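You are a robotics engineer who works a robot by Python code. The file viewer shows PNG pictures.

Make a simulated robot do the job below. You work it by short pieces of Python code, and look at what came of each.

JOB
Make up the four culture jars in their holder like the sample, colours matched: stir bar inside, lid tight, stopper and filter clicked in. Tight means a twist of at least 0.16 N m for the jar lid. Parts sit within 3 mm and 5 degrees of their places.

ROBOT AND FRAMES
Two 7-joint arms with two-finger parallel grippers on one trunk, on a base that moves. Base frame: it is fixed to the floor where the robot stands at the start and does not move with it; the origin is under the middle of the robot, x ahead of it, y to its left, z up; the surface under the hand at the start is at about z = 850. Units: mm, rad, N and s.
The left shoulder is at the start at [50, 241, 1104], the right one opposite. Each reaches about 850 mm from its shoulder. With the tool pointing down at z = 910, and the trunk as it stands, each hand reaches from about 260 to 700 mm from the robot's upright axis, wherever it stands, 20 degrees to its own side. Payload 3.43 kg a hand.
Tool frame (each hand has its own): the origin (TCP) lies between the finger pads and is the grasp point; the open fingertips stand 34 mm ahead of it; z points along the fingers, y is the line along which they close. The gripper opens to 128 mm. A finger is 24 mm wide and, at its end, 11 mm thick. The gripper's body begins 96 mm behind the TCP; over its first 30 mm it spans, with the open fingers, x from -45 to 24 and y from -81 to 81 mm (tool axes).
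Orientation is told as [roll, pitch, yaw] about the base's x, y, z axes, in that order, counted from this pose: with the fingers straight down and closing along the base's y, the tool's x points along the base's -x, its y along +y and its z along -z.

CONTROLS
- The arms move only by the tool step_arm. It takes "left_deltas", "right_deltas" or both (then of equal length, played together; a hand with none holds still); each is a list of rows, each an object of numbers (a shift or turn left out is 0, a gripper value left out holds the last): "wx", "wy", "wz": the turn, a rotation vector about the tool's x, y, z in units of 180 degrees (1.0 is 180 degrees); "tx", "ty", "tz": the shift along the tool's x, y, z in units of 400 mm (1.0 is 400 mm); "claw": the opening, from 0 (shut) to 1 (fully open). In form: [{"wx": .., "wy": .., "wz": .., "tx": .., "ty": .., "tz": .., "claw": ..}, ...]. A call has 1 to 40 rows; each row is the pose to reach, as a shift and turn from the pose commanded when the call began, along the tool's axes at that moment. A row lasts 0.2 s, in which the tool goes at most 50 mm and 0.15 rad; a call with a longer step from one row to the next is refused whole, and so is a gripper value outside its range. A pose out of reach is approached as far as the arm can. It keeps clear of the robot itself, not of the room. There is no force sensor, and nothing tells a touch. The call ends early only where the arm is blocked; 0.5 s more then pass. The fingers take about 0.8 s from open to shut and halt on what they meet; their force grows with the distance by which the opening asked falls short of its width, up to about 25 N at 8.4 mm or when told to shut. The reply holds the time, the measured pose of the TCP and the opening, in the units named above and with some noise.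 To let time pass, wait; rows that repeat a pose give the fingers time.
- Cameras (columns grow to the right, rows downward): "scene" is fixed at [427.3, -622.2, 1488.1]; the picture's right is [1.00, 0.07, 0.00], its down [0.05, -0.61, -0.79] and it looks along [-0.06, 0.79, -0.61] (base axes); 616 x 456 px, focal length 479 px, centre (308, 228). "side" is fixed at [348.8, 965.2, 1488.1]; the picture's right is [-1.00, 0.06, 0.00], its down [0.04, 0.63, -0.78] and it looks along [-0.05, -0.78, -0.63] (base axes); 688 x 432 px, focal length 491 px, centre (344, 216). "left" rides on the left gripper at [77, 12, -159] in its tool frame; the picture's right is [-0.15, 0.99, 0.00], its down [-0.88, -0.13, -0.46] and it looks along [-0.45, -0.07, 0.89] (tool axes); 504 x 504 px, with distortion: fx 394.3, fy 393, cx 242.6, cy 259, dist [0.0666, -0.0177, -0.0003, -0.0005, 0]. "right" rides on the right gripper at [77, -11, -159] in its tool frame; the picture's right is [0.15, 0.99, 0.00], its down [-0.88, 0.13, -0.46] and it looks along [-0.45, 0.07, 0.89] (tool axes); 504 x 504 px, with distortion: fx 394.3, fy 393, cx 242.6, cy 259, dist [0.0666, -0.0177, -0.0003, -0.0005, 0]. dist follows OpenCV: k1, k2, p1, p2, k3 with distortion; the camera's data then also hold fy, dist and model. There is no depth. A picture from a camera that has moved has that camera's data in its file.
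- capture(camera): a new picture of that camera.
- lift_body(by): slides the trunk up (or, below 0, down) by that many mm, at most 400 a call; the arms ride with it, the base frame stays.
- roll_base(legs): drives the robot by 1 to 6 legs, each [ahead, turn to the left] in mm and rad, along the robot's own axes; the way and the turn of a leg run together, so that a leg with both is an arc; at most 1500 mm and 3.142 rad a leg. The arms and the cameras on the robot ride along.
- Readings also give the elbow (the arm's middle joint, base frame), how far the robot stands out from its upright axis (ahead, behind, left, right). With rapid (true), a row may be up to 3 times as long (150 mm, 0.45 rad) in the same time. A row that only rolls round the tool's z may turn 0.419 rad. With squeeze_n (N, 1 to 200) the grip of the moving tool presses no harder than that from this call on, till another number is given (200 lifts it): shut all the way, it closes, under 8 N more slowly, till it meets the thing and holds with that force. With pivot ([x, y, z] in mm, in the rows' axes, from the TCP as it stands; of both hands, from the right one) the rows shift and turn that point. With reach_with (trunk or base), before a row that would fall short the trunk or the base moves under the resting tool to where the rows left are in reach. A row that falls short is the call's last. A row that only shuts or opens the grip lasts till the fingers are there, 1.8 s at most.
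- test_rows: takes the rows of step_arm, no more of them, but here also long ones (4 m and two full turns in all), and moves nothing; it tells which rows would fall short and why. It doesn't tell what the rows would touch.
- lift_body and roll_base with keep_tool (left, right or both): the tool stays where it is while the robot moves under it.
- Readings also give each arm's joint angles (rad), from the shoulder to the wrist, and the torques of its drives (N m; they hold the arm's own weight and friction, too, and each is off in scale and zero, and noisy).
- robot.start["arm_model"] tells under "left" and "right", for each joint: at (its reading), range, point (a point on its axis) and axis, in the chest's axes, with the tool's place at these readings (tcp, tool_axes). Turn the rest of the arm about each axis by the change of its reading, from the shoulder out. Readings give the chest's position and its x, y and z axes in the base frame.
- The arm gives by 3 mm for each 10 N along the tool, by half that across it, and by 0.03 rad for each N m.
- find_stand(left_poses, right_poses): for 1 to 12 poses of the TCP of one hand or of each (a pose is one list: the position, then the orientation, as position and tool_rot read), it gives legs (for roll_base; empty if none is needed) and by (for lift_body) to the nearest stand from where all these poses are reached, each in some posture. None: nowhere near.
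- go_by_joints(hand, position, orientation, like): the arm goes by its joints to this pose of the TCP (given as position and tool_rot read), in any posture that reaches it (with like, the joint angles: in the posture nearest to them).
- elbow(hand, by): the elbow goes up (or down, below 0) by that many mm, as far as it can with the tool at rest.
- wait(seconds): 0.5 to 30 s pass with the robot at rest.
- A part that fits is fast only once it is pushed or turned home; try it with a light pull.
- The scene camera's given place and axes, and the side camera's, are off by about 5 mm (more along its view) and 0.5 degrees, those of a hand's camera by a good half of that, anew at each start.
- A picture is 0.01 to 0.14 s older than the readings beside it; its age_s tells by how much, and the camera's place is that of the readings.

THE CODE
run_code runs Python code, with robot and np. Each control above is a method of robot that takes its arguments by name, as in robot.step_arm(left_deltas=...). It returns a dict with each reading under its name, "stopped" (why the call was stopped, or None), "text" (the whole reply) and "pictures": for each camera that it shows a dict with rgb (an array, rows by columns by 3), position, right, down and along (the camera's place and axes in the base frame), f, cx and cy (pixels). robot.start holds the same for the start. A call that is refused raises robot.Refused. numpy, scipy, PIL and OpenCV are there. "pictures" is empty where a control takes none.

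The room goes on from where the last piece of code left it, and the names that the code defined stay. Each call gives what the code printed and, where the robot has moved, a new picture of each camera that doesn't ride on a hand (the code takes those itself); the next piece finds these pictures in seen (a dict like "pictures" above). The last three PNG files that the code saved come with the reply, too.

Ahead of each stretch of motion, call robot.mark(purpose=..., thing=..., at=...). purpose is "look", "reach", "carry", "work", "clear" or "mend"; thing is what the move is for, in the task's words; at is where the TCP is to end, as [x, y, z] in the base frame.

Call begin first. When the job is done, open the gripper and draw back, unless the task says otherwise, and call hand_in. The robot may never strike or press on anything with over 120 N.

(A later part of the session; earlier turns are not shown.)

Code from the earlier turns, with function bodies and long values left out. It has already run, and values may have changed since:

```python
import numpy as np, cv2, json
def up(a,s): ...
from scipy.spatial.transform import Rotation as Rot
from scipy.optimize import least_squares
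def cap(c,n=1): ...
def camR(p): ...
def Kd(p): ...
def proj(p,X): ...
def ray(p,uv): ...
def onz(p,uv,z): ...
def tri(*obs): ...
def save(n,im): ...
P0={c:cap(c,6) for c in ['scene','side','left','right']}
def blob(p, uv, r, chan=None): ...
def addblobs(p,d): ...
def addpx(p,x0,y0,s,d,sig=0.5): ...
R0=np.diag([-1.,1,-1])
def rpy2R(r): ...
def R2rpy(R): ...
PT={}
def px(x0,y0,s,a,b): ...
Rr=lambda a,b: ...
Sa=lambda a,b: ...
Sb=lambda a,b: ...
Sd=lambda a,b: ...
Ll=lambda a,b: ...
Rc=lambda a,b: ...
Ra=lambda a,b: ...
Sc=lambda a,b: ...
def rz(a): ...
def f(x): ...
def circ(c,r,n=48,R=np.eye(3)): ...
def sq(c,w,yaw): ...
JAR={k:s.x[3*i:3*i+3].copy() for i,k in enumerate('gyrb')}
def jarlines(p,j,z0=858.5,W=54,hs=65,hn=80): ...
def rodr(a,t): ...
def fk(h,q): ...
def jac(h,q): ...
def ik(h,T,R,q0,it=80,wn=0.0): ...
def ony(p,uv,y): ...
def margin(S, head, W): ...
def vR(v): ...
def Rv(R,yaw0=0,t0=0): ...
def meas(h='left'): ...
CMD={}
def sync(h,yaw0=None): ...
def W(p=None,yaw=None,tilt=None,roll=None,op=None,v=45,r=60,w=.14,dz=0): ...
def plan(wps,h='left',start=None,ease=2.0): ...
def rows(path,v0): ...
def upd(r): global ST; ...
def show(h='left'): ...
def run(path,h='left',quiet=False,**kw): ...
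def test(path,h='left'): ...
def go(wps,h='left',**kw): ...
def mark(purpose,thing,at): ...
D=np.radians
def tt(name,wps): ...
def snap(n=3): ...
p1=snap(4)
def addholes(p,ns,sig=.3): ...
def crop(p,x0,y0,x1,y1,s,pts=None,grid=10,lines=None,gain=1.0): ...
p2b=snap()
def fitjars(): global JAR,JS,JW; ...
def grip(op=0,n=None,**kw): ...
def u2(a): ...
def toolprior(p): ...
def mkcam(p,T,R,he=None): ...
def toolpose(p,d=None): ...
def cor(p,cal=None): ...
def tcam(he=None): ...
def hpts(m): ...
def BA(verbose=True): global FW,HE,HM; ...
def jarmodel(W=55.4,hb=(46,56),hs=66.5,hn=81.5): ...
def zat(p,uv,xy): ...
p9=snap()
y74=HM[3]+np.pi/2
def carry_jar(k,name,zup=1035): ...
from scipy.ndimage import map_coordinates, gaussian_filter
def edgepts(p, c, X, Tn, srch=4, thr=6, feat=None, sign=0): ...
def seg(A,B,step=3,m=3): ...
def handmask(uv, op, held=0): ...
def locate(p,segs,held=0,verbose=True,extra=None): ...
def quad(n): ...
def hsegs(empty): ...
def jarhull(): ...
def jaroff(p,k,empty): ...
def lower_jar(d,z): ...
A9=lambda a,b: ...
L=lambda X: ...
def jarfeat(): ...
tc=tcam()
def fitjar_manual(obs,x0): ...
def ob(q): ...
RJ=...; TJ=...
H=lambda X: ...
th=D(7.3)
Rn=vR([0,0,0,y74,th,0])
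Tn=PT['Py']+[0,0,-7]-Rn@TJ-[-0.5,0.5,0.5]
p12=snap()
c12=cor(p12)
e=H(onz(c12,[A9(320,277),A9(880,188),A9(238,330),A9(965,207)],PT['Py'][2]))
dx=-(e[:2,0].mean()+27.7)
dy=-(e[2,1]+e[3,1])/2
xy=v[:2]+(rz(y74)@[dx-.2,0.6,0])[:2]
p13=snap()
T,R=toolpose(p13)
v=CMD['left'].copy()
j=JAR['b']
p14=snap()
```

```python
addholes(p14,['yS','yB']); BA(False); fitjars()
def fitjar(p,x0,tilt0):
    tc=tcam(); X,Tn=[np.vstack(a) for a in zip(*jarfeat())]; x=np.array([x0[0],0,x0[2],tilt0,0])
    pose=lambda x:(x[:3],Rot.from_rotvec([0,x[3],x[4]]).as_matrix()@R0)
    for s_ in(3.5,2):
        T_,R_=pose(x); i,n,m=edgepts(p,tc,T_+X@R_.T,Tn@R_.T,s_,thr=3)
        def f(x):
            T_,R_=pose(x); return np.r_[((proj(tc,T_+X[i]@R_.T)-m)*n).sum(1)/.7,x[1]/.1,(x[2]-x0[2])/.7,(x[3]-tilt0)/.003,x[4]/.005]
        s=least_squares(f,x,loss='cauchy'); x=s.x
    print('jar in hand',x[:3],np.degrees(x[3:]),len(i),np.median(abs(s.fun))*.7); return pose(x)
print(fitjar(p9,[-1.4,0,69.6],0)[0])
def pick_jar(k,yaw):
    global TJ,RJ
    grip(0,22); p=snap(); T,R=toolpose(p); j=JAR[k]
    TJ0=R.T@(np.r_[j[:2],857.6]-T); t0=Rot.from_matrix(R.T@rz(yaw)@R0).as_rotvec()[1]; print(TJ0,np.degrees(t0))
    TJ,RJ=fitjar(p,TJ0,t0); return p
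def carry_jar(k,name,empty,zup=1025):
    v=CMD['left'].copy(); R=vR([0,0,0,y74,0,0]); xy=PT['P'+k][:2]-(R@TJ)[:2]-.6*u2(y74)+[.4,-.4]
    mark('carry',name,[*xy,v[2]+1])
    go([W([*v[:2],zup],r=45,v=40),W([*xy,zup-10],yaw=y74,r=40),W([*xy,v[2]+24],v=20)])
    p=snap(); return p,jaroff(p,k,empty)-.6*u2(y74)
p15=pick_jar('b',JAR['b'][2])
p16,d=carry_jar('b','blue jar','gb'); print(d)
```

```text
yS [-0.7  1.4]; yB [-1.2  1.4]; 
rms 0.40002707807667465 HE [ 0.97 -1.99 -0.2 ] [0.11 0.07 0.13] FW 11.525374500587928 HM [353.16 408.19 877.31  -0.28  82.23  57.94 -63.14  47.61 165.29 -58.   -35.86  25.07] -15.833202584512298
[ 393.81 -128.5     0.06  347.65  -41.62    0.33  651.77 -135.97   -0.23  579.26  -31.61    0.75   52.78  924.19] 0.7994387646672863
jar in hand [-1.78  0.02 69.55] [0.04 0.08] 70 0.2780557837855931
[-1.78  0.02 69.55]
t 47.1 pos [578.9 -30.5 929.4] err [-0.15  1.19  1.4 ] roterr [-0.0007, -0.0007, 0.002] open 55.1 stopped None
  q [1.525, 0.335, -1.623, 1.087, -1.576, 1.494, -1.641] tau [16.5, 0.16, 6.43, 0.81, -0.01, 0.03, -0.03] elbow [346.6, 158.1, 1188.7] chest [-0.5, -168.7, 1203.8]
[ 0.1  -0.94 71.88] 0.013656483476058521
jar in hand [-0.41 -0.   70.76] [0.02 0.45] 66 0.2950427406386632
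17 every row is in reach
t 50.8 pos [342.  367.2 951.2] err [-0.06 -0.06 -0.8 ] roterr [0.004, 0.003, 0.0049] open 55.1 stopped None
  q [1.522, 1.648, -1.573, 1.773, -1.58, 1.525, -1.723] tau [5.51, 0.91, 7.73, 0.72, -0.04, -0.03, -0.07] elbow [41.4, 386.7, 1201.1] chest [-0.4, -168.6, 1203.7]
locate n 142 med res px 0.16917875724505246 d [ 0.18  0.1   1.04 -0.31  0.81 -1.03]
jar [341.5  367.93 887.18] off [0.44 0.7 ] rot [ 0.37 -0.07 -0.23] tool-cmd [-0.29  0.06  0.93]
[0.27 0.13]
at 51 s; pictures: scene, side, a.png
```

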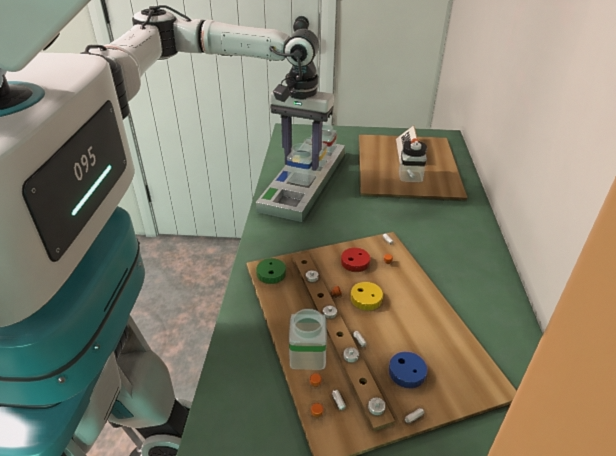

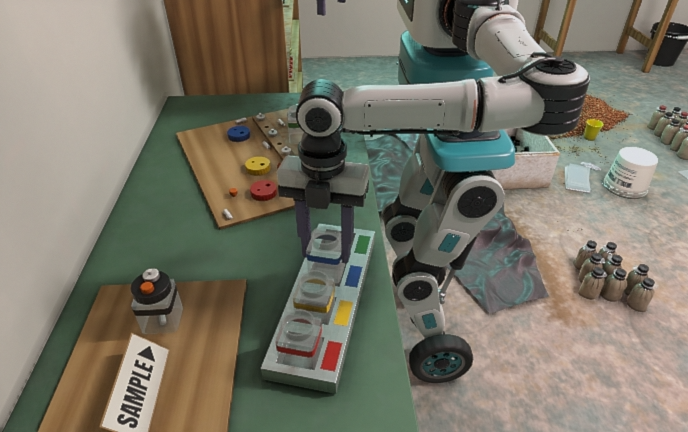

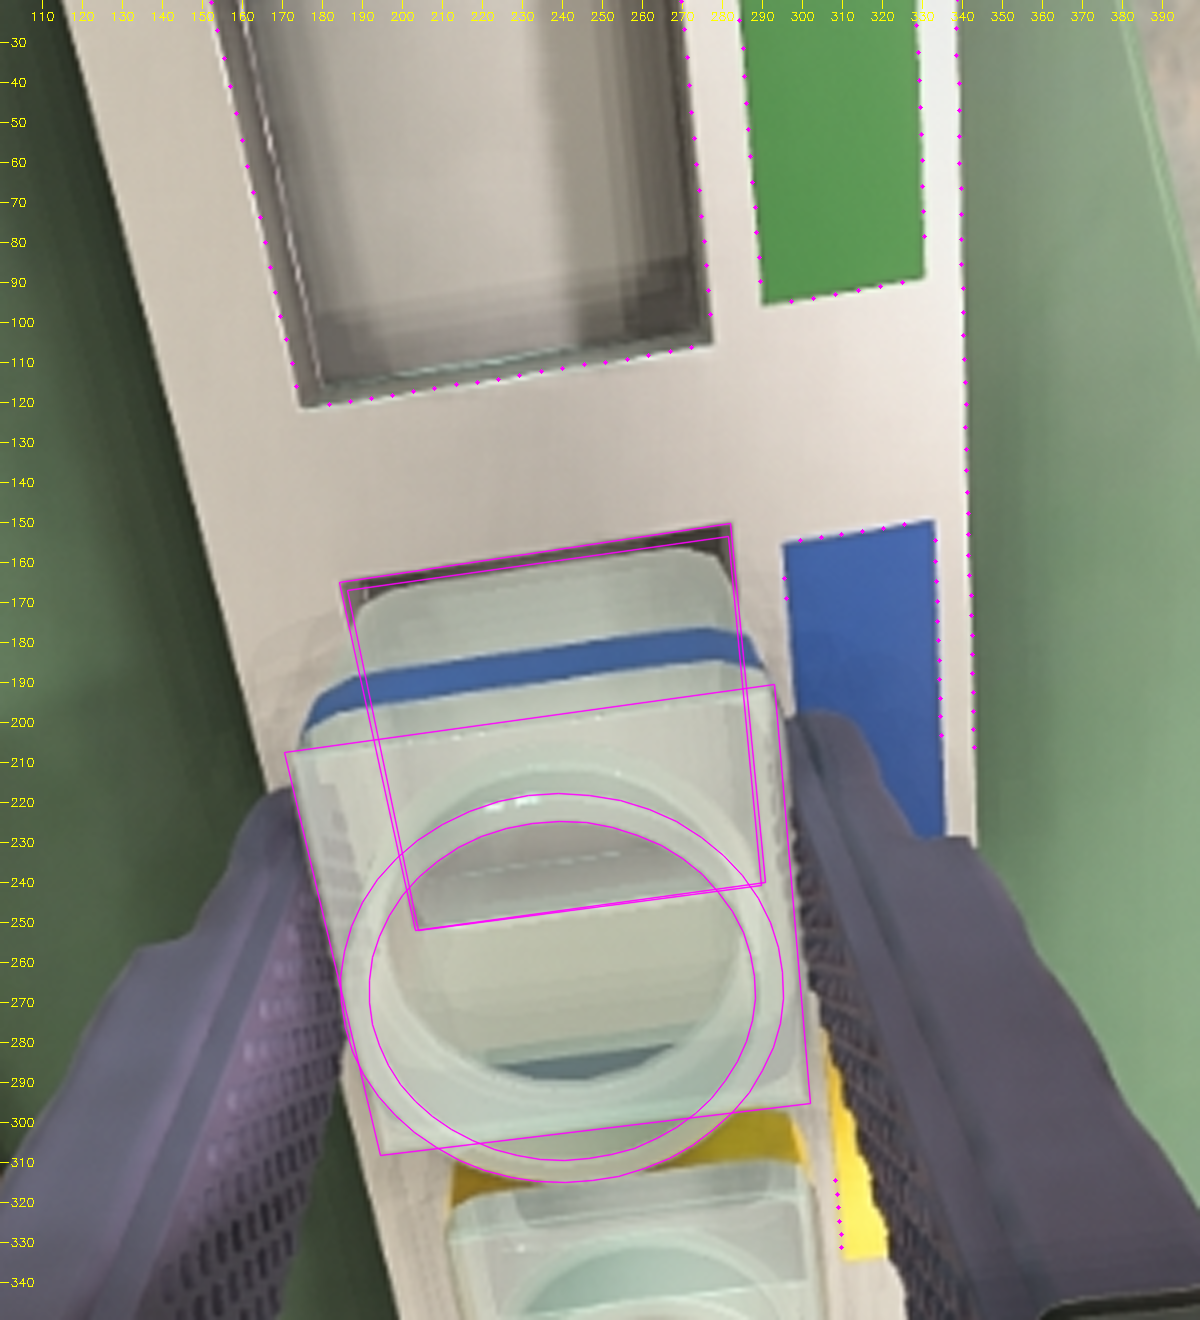

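```python
def seat_jar(d,zpick):
    v=CMD['left'].copy(); xy=v[:2]+d
    run(plan([W([*xy,v[2]-3],v=5,r=1),W([*xy,v[2]-12.5],v=5)],ease=1))
    e=meas()[0][2]-CMD['left'][2]
    if e>2.2: print('held up',e); return False
    run(plan([W([*xy,zpick+.5],v=7)],ease=1))
    e=meas()[0][2]-CMD['left'][2]
    if e>3: print('held up',e); return False
    return True
if seat_jar(d*.7,928.4):
    p17=snap(); v=CMD['left'].copy()
    mark('clear','blue jar',[*v[:2],1000]); grip(80)
    j=JAR['g']; mark('reach','green jar',[*j[:2],928])
    go([W([v[0],v[1],1010],r=35,v=40),W([*j[:2],1015],yaw=j[2]+np.pi/2,tilt=0,r=40),W([*j[:2],928],v=30)])
    p18=snap()
    save('a.png',np.hstack([crop(p17,100,50,400,350,3),crop(p18,100,50,400,350,3,lines=jarlines(cor(p18),j,z0=JS-66.5,hs=66.5,hn=81.5))]))
```

```text
t 51.9 pos [341.8 368.  938. ] err [-0.45  0.65 -1.5 ] roterr [0.004, 0.003, 0.0049] open 55.1 stopped None
  q [1.499, 1.642, -1.59, 1.768, -1.587, 1.485, -1.723] tau [5.17, 0.67, 7.55, 0.56, -0.07, 0.0, -0.03] elbow [42.5, 383.7, 1205.3] chest [-0.4, -168.7, 1203.7]
t 52.9 pos [342.5 367.8 929.7] err [0.25 0.45 0.8 ] roterr [0.0027, 0.0023, 0.0029] open 55.1 stopped None
  q [1.482, 1.639, -1.604, 1.763, -1.59, 1.452, -1.724] tau [4.49, 0.63, 7.01, 0.03, 0.11, -0.27, -0.16] elbow [42.3, 381.6, 1201.4] chest [-0.6, -168.8, 1203.8]
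t 53.7 pos [342.6 368.1 927.8] err [ 0.35  0.75 -1.1 ] roterr [0.0008, 0.0029, 0.0029] open 80.2 stopped None
  q [1.48, 1.639, -1.606, 1.763, -1.59, 1.449, -1.724] tau [5.22, 0.45, 7.26, 0.61, 0.0, 0.07, -0.02] elbow [42.3, 381.6, 1201.4] chest [-0.5, -168.7, 1203.7]
18 every row is in reach
t 57.7 pos [ 393.2 -127.9  927.4] err [-0.61  0.6  -0.6 ] roterr [-0.0051, 0.0017, -0.0007] open 80.2 stopped None
  q [1.55, 0.372, -1.681, 1.838, -1.618, 1.457, -0.045] tau [12.64, 0.15, 7.09, 0.77, -0.08, -0.07, -0.11] elbow [343.3, 167.1, 1197.5] chest [-0.4, -169.4, 1205.9]
at 58 s; pictures: scene, side, a.png
```

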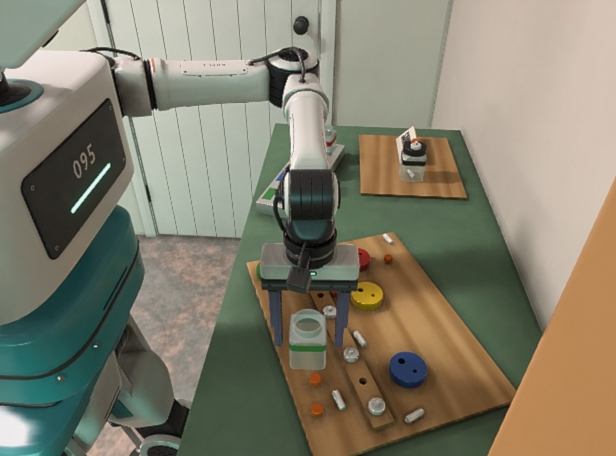

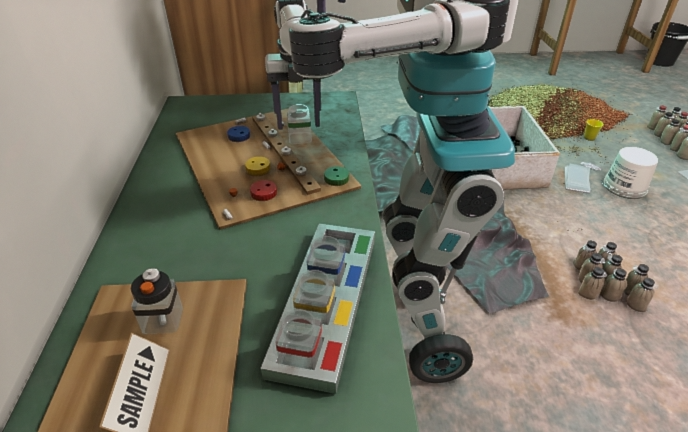

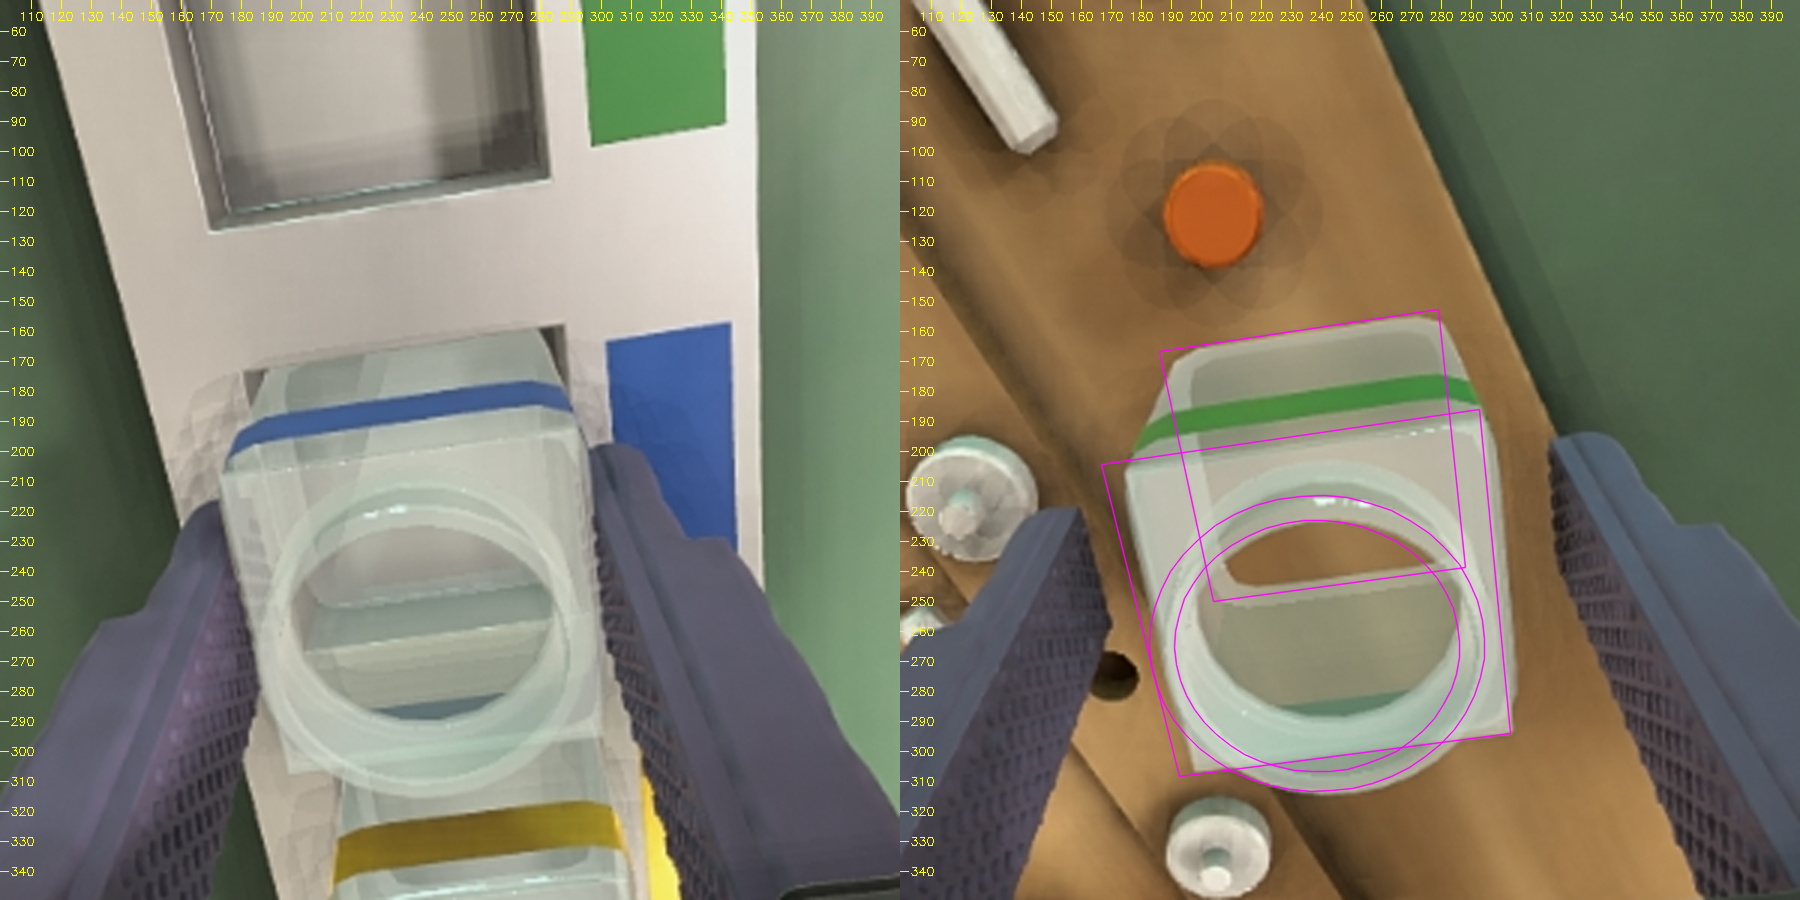

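```python
p19=pick_jar('g',JAR['g'][2]+np.pi/2)
p20,d=carry_jar('g','green jar','g',zup=1000); print(d)
```

```text
t 58.9 pos [ 393.9 -128.3  928.2] err [0.09 0.2  0.2 ] roterr [-0.005, -0.0003, -0.0007] open 55.1 stopped None
  q [1.55, 0.372, -1.681, 1.841, -1.62, 1.457, -0.042] tau [13.0, 0.22, 7.41, 0.75, -0.01, 0.04, -0.06] elbow [343.3, 167.1, 1197.5] chest [-0.4, -169.4, 1205.9]
[-0.06  0.28 71.24] -0.24561969425544536
jar in hand [ 0.57  0.03 69.34] [-0.3   0.16] 70 0.225733963933883
15 every row is in reach
t 62.4 pos [320.9 288.7 951.5] err [ 0.97 -0.39 -0.5 ] roterr [0.0044, 0.0008, 0.0059] open 55.1 stopped None
  q [1.517, 1.67, -1.571, 2.059, -1.593, 1.524, -1.457] tau [4.31, 0.03, 6.84, 0.25, -0.05, -0.03, -0.04] elbow [37.4, 384.9, 1202.6] chest [-0.8, -168.4, 1202.5]
locate n 44 med res px 0.1839983251770378 d [-0.52  0.16  0.96  0.04  0.85 -2.13]
jar [319.4  289.17 888.57] off [0.11 0.36] rot [ 0.28 -0.5   0.02] tool-cmd [-0.1   0.34  0.91]
[-0.06 -0.22]
at 62 s; pictures: scene, side, a.png
```

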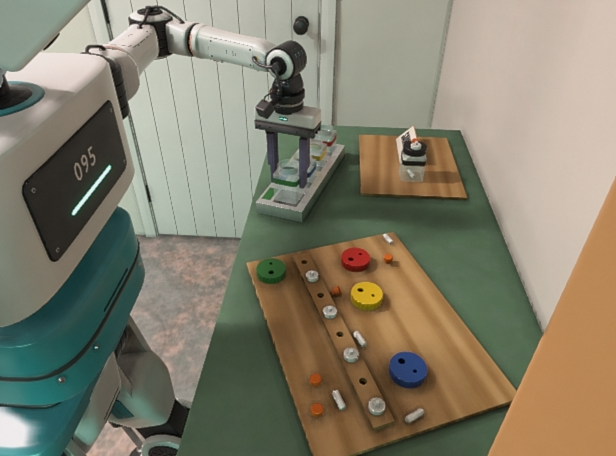

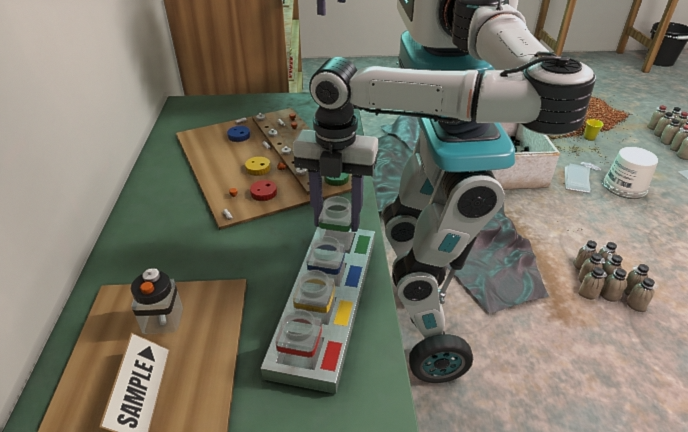

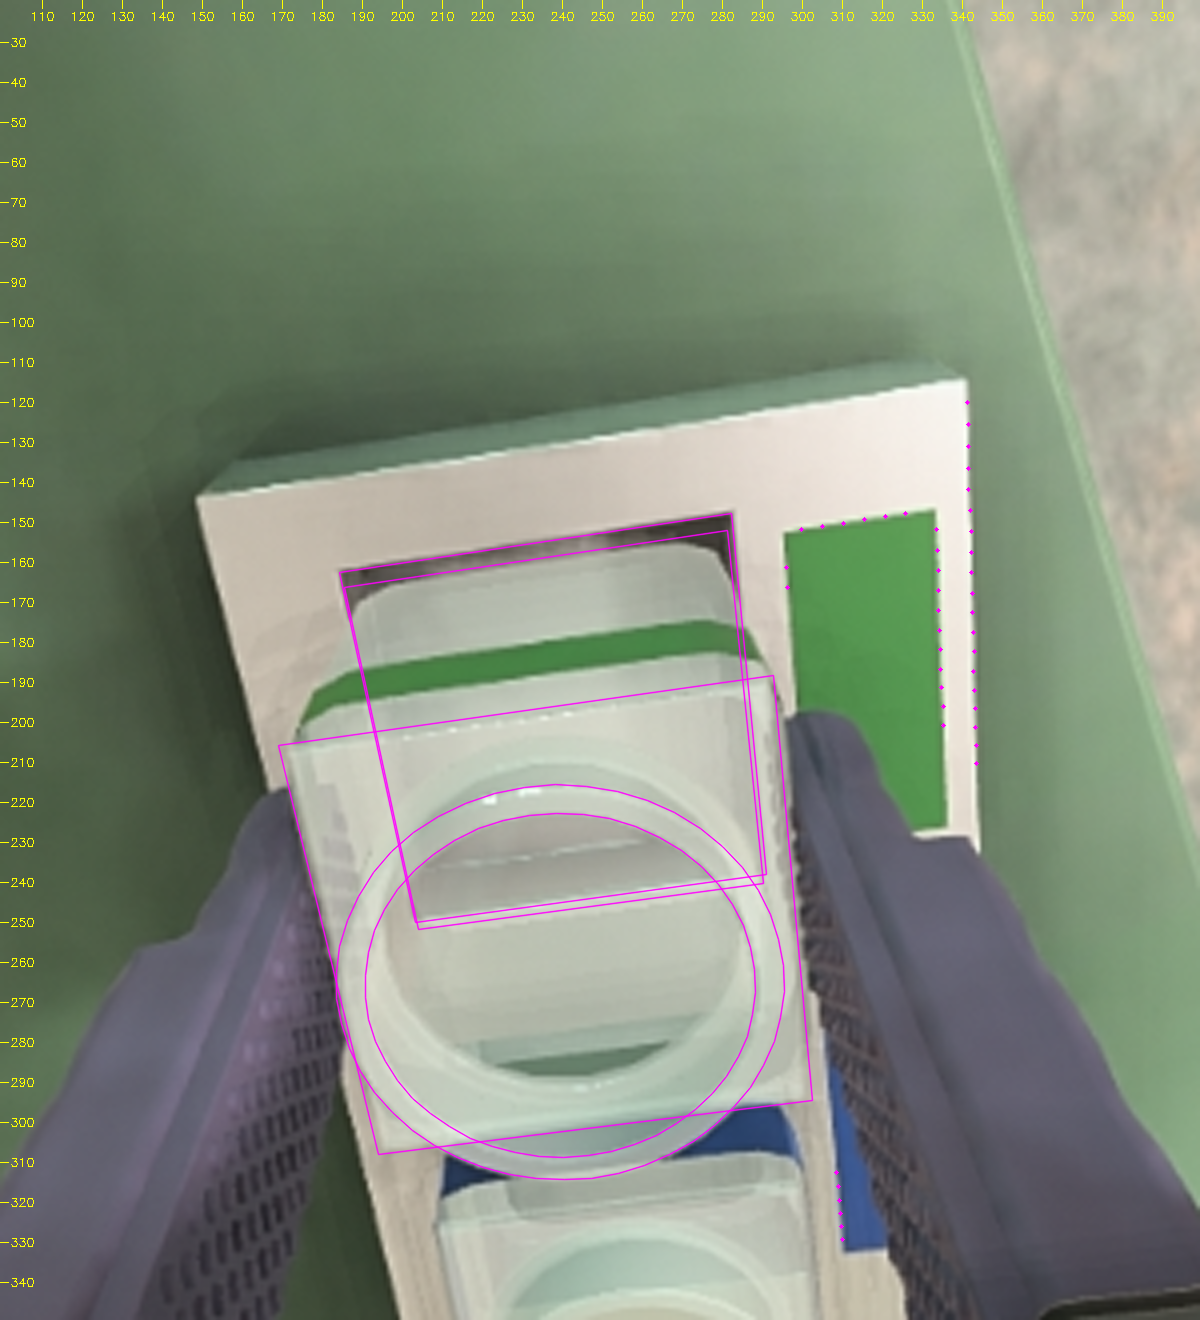

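```python
addpx(p20,100,20,4,dict(H0=(195,496),H1=(968,379),g0=(339,572),g1=(733,512),Lg0=(783,533),Lg1=(936,509),Lg2=(947,826)),0.4)
addpx(p16,100,20,4,dict(g3=(299,408),g2=(714,344),Lg3=(761,306),Lg2=(925,278),Lb0=(782,543),Lb1=(934,519),b0=(339,582),b1=(731,523)),0.4)
BA(False)
def blobaxis(p,xy,z,rad=22):
    c=cor(p); g=np.arange(-rad,rad+.1,.25); X,Y=np.meshgrid(g,g); Q=np.c_[xy[0]+X.ravel(),xy[1]+Y.ravel(),np.full(X.size,z)]
    uv=proj(c,Q); im=np.stack([map_coordinates(p['rgb'][...,k].astype(float),[uv[:,1],uv[:,0]],order=1) for k in range(3)],1).reshape(*X.shape,3)
    w=(im[...,2]/(im[...,0]+1)>.72)&(im[...,0]>=im[...,1]-8)&(im[...,2]>90)
    n,lab=cv2.connectedComponents(w.astype(np.uint8)); k=lab[len(g)//2,len(g)//2]; w=lab==k
    P_=np.c_[X[w],Y[w]]; mu=P_.mean(0); e,V=np.linalg.eigh(np.cov(P_.T)); a=V[:,1]
    return np.r_[xy+mu,np.degrees(np.arctan2(a[1],a[0]))%180,np.sqrt(12*e[::-1])]
for z in (860,862):
  for nm,xy,ps in [('A',(444,-207),[P0['right'],P0['scene']]),('B',(552,-224),[P0['right'],P0['scene'],p2b]),('C',(476,-92),[P0['right'],p1]),('D',(538,176),[P0['right'],p1,P0['left'],P0['side']])]:
    print(z,nm,*[blobaxis(p,np.array(xy,float),z) for p in ps])
lc=(PT['yB']+PT['yS'])/2; c=cor(p14); print(lc)
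save('a.png',crop(p14,310,30,470,190,8,lines=[proj(c,circ(lc,27.2)),proj(c,circ(lc-[0,0,15],27.2))]))
lc=(PT['gB']+PT['gS'])/2; c=cor(p9)
save('b.png',crop(p9,210,290,330,360,10,lines=[proj(c,circ(lc,27.2)),proj(c,circ(lc-[0,0,15],27.2))]))
```

```text
rms 0.4072811006581181 HE [ 0.93 -2.   -0.25] [0.1  0.08 0.13] FW 11.528426715759931 HM [353.2  408.04 877.1   -0.28  82.23  57.94 -62.98  47.13 165.42 -57.97 -35.89  25.07] -15.803275909455198
860 A [ 444.88 -207.87  115.5    29.06    9.88] [ 444.11 -204.97  113.76   29.04   10.49]
860 B [ 552.84 -224.96   34.52   29.67   10.6 ] [ 552.11 -223.07   36.23   31.52    9.59] [ 552.66 -225.15   35.72   29.54    9.92]
860 C [477.71 -92.72 118.07  28.25   9.68] [476.87 -93.56 118.52  29.96   9.74]
860 D [538.77 177.25 117.27  30.09  11.93] [538.49 176.27 119.46  29.34  10.06] [538.55 175.28 119.75  30.38   9.88] [538.56 172.26 118.71  32.96   9.46]
862 A [ 444.47 -207.55  115.54   28.9     9.83] [ 444.06 -206.28  113.8    28.93   10.48]
862 B [ 552.   -224.59   34.52   29.57   10.56] [ 551.71 -224.34   36.34   31.4     9.56] [ 552.5  -224.26   35.87   29.31    9.86]
862 C [477.17 -92.91 118.12  28.13   9.63] [476.61 -92.67 118.5   29.89   9.7 ]
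862 D [537.98 175.95 117.3   29.95  11.88] [538.   176.12 119.46  29.24  10.02] [537.96 175.89 119.77  30.22   9.84] [537.97 174.79 118.71  32.83   9.43]
[489.14   4.52 872.26]
at 62 s; pictures: a.png, b.png
```

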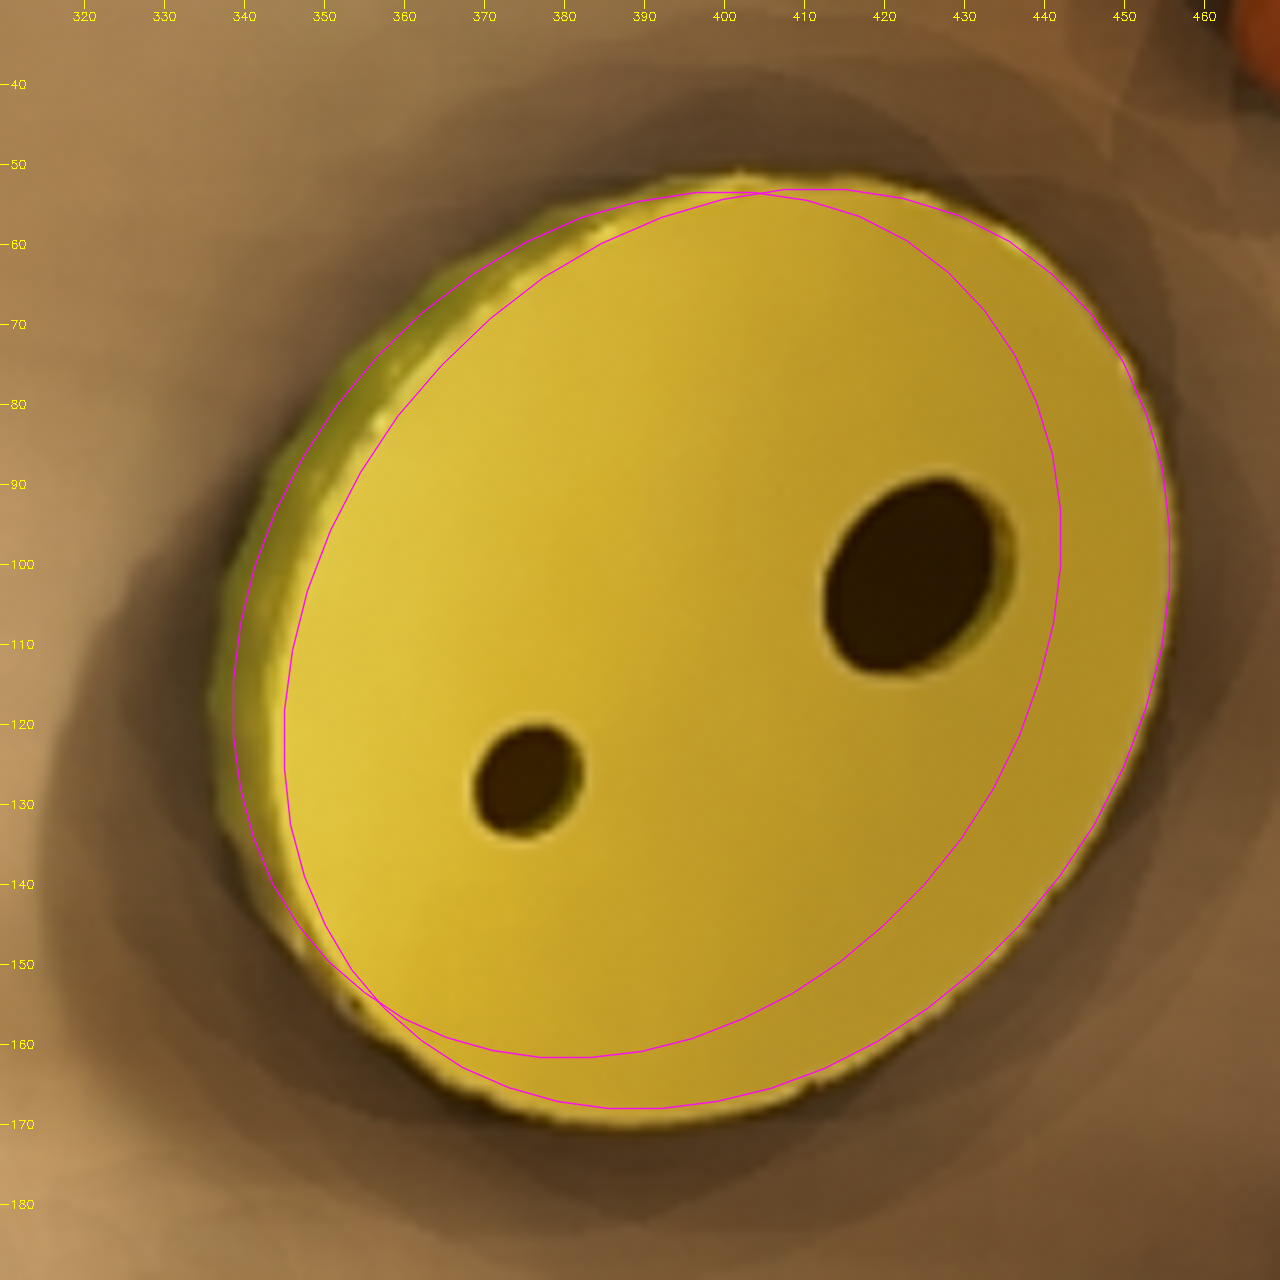

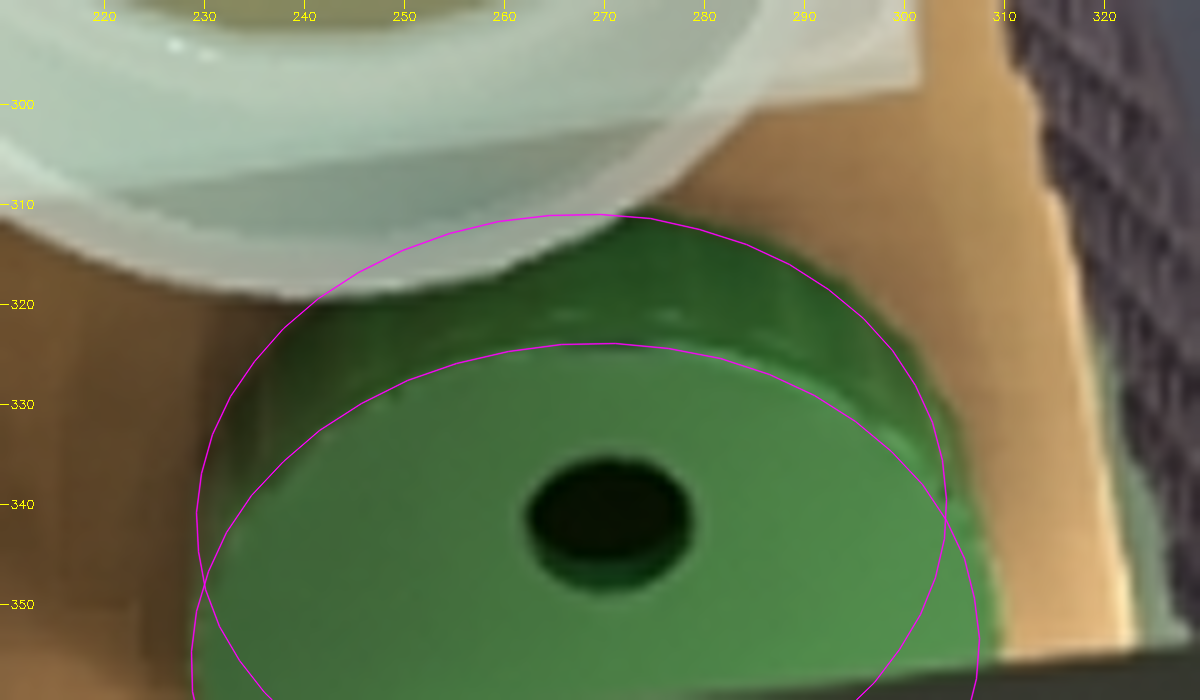

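```python
BAR=dict(A=(444.3,-207.2,115),B=(552.2,-224.4,215.5),C=(476.9,-92.8,118.3),D=(538,176,119.4))
if seat_jar(d*.5,928.2):
    p21=snap(); v=CMD['left'].copy()
    mark('clear','green jar',[*v[:2],1000]); grip(76)
    b=BAR['D']; mark('reach','stir bar',[b[0],b[1],893])
    go([W([v[0],v[1],985],r=6,v=35),W([v[0]+15,v[1]-8,1005],r=30,v=35),W([b[0],b[1],985],yaw=D(b[2]),op=24,r=45),W([b[0],b[1],893],v=25)])
    p22=snap()
    save('a.png',np.hstack([crop(p21,100,50,400,350,3),crop(p22,170,140,320,290,6,pts=proj(tcam(),[[0,0,31]]))]))
```

```text
t 63.4 pos [319.7 288.3 939.1] err [-0.2  -0.68 -0.4 ] roterr [0.0034, 0.0011, 0.0059] open 55.1 stopped None
  q [1.492, 1.667, -1.59, 2.059, -1.613, 1.484, -1.454] tau [4.72, 0.94, 7.19, 0.59, -0.08, -0.04, -0.08] elbow [35.9, 385.8, 1203.2] chest [-0.8, -168.4, 1202.5]
t 64.3 pos [321.3 289.1 929.1] err [1.4  0.12 0.4 ] roterr [0.0034, 0.0011, 0.0059] open 55.1 stopped None
  q [1.471, 1.663, -1.606, 2.054, -1.627, 1.452, -1.454] tau [5.08, 1.45, 6.99, 0.82, -0.01, -0.04, -0.07] elbow [37.5, 384.1, 1203.3] chest [-0.8, -168.4, 1202.5]
t 65.1 pos [320.6 290.1 927.7] err [ 0.7   1.12 -1.  ] roterr [-0.0038, 0.0011, 0.0039] open 76.4 stopped None
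  q [1.47, 1.665, -1.609, 2.049, -1.62, 1.443, -1.461] tau [4.72, 1.38, 6.94, 0.81, 0.01, -0.09, -0.1] elbow [35.9, 383.1, 1202.2] chest [-0.8, -168.4, 1202.5]
13 every row is in reach
t 68.0 pos [536.7 175.8 893.8] err [-1.3 -0.2  0.8] roterr [0.0008, 0.0027, -0.0029] open 24.2 stopped None
  q [1.395, 0.846, -1.525, 1.314, -1.66, 1.461, -0.592] tau [13.66, 1.14, 7.01, 1.5, -0.06, -0.07, -0.06] elbow [264.5, 290.6, 1165.1] chest [-0.8, -168.4, 1202.7]
at 68 s; pictures: scene, side, a.png
```

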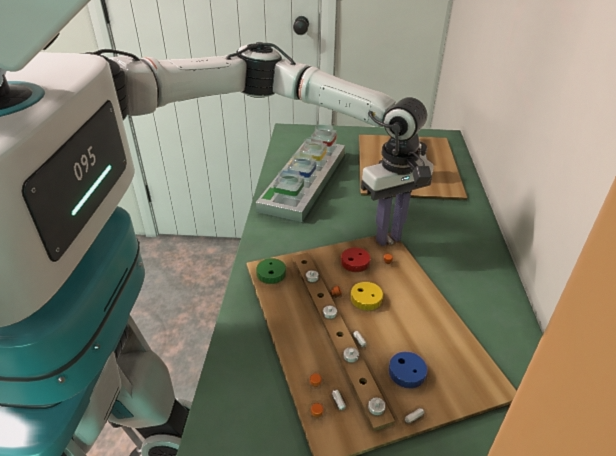

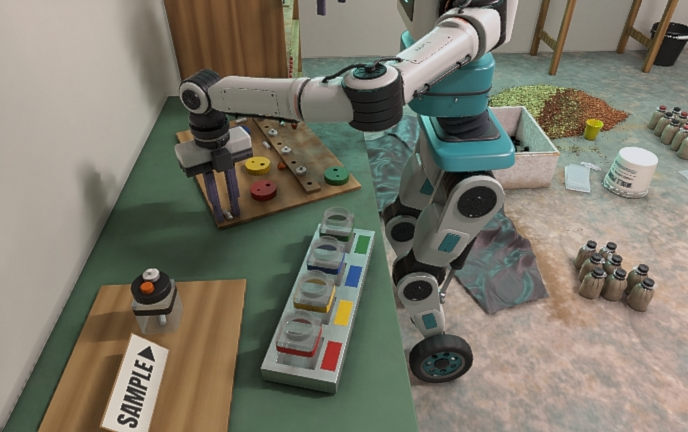

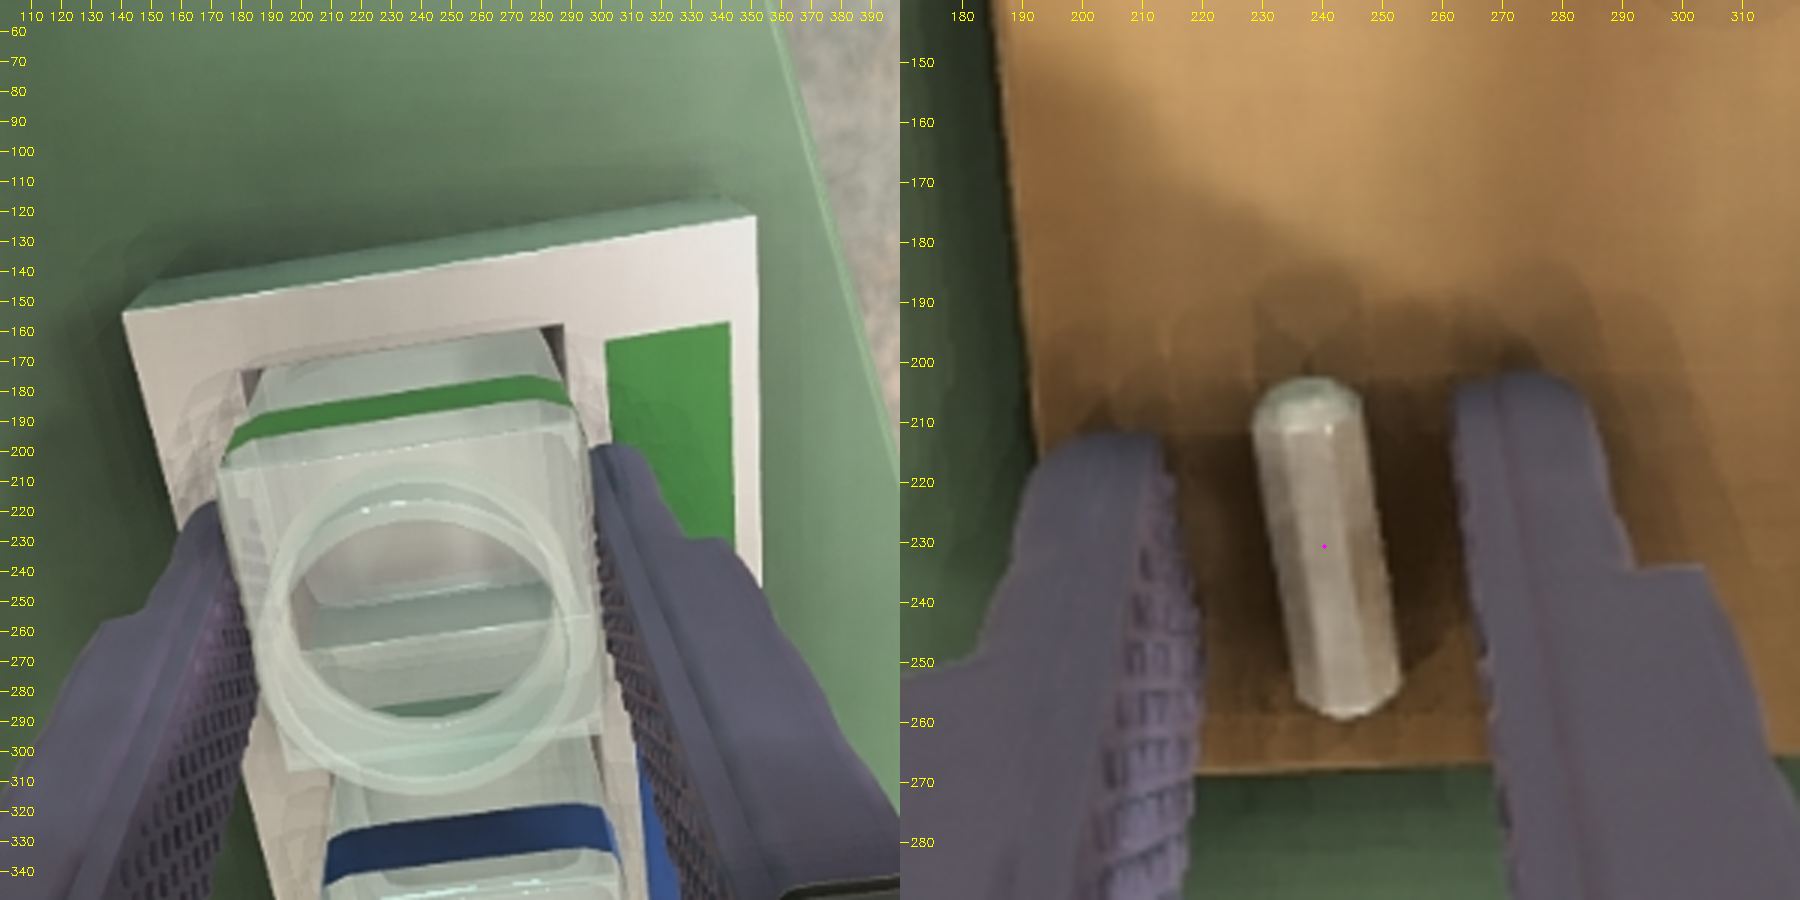

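```python
def bar_to(k,yaw,off=(0,0)):
    v=CMD['left'].copy(); xy=PT['P'+k][:2]-np.array(off)
    mark('carry','stir bar',[*xy,978])
    go([W([*v[:2],1010],r=60,v=40),W([*xy,1012],yaw=D(yaw),r=25),W([*xy,978],v=20)])
    p=snap(); c=cor(p)
    save('a.png',crop(p,90,60,400,370,3.5,lines=[proj(c,circ([*PT['P'+q][:2],940],20.3)) for q in 'gbyr']+[proj(c,[PT['L'+q+str(i)] for i in (0,1,2,3,0)]) for q in 'gbyr'])); return p
grip(0,10)
p23=bar_to('r',119.4)
```

```text
t 69.4 pos [536.7 175.9 893.9] err [-1.3 -0.1  0.9] roterr [0.0008, 0.0027, -0.0029] open 8.2 stopped None
  q [1.395, 0.846, -1.525, 1.316, -1.66, 1.461, -0.592] tau [13.86, 1.11, 7.16, 0.93, 0.02, -0.01, -0.01] elbow [263.1, 292.2, 1164.3] chest [-0.8, -168.4, 1202.7]
15 every row is in reach
t 72.8 pos [387.4 527.  976.8] err [ 0.61  0.28 -1.2 ] roterr [0.0008, 0.0027, -0.0029] open 8.2 stopped None
  q [1.51, 1.363, -1.456, 0.895, -1.618, 1.611, -1.532] tau [8.39, 1.2, 6.36, 1.05, -0.08, 0.13, 0.02] elbow [128.2, 373.9, 1204.1] chest [-1.1, -168.7, 1205.6]
at 73 s; pictures: scene, side, a.png
```

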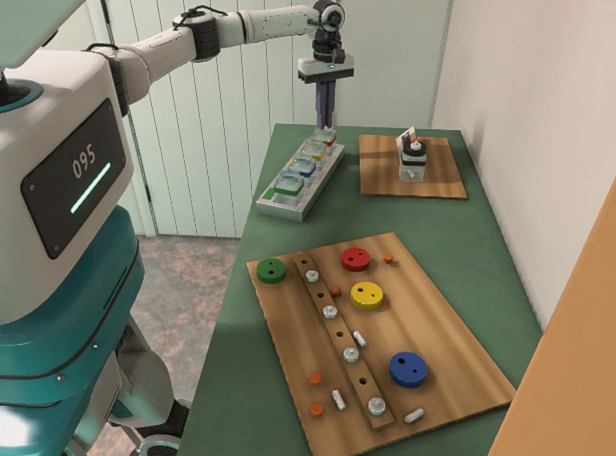

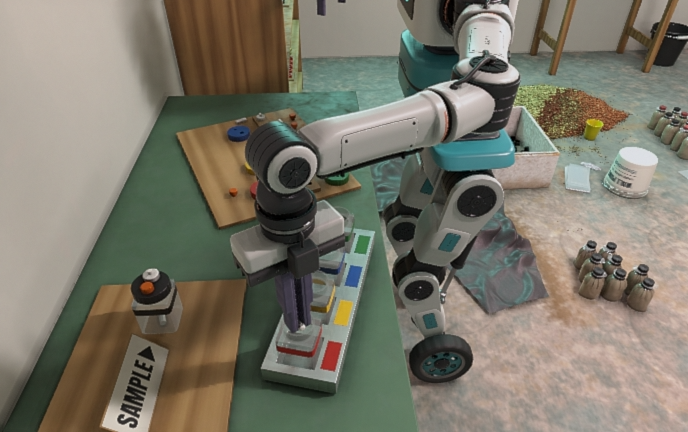

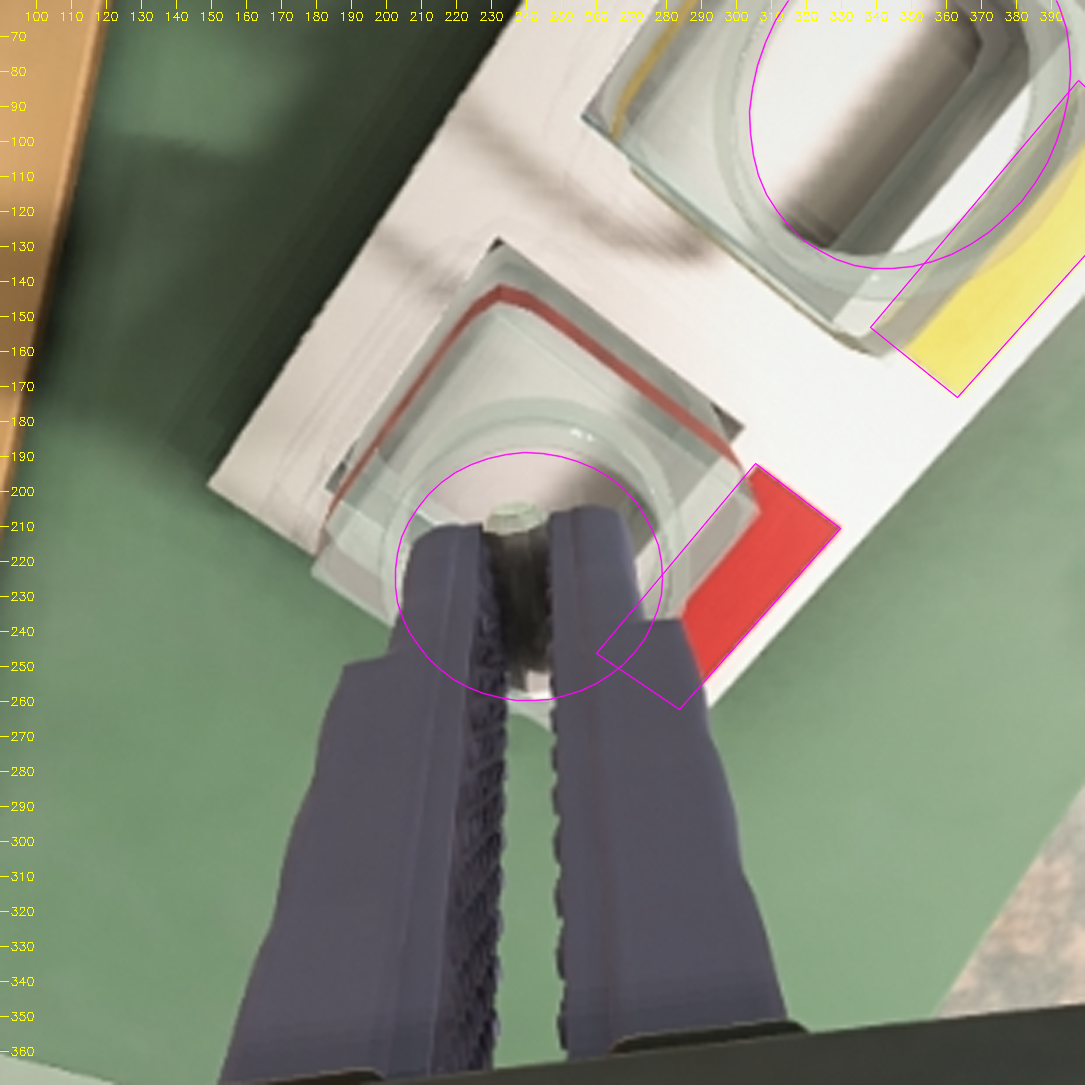

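```python
def to_bar(b,yaw=None,op=21,off=(0,0)):
    v=CMD['left'].copy(); xy=np.array(b[:2])+off; mark('reach','stir bar',[*xy,893])
    go([W([*v[:2],1010],r=25,v=35),W([*xy,1000],yaw=D(b[2] if yaw is None else yaw),op=op,r=70),W([*xy,893],v=25)])
    return snap()
mark('clear','stir bar',CMD['left']); grip(21); p24=snap()
p25=to_bar(BAR['A'])
save('b.png',np.hstack([crop(p24,150,120,330,300,5),crop(p25,150,120,330,300,5,pts=proj(tcam(),[[0,0,31]]))]))
```

```text
t 73.5 pos [387.6 527.  976.9] err [ 0.81  0.28 -1.1 ] roterr [0.0008, 0.0027, -0.0029] open 21.3 stopped None
  q [1.51, 1.363, -1.456, 0.895, -1.618, 1.611, -1.532] tau [7.79, 0.71, 5.98, 0.66, 0.03, 0.07, -0.05] elbow [128.2, 373.9, 1204.1] chest [-0.9, -168.6, 1205.5]
23 every row is in reach
t 78.4 pos [ 443.3 -208.9  894.1] err [-1.  -1.7  1.1] roterr [-0.002, 0.0068, -0.0021] open 21.3 stopped None
  q [1.45, 0.077, -1.646, 1.407, -1.669, 1.47, 0.197] tau [14.17, -0.63, 7.25, 1.29, -0.11, -0.02, 0.02] elbow [356.2, 76.3, 1161.9] chest [-1.2, -168.6, 1201.2]
at 78 s; pictures: scene, side, b.png
```

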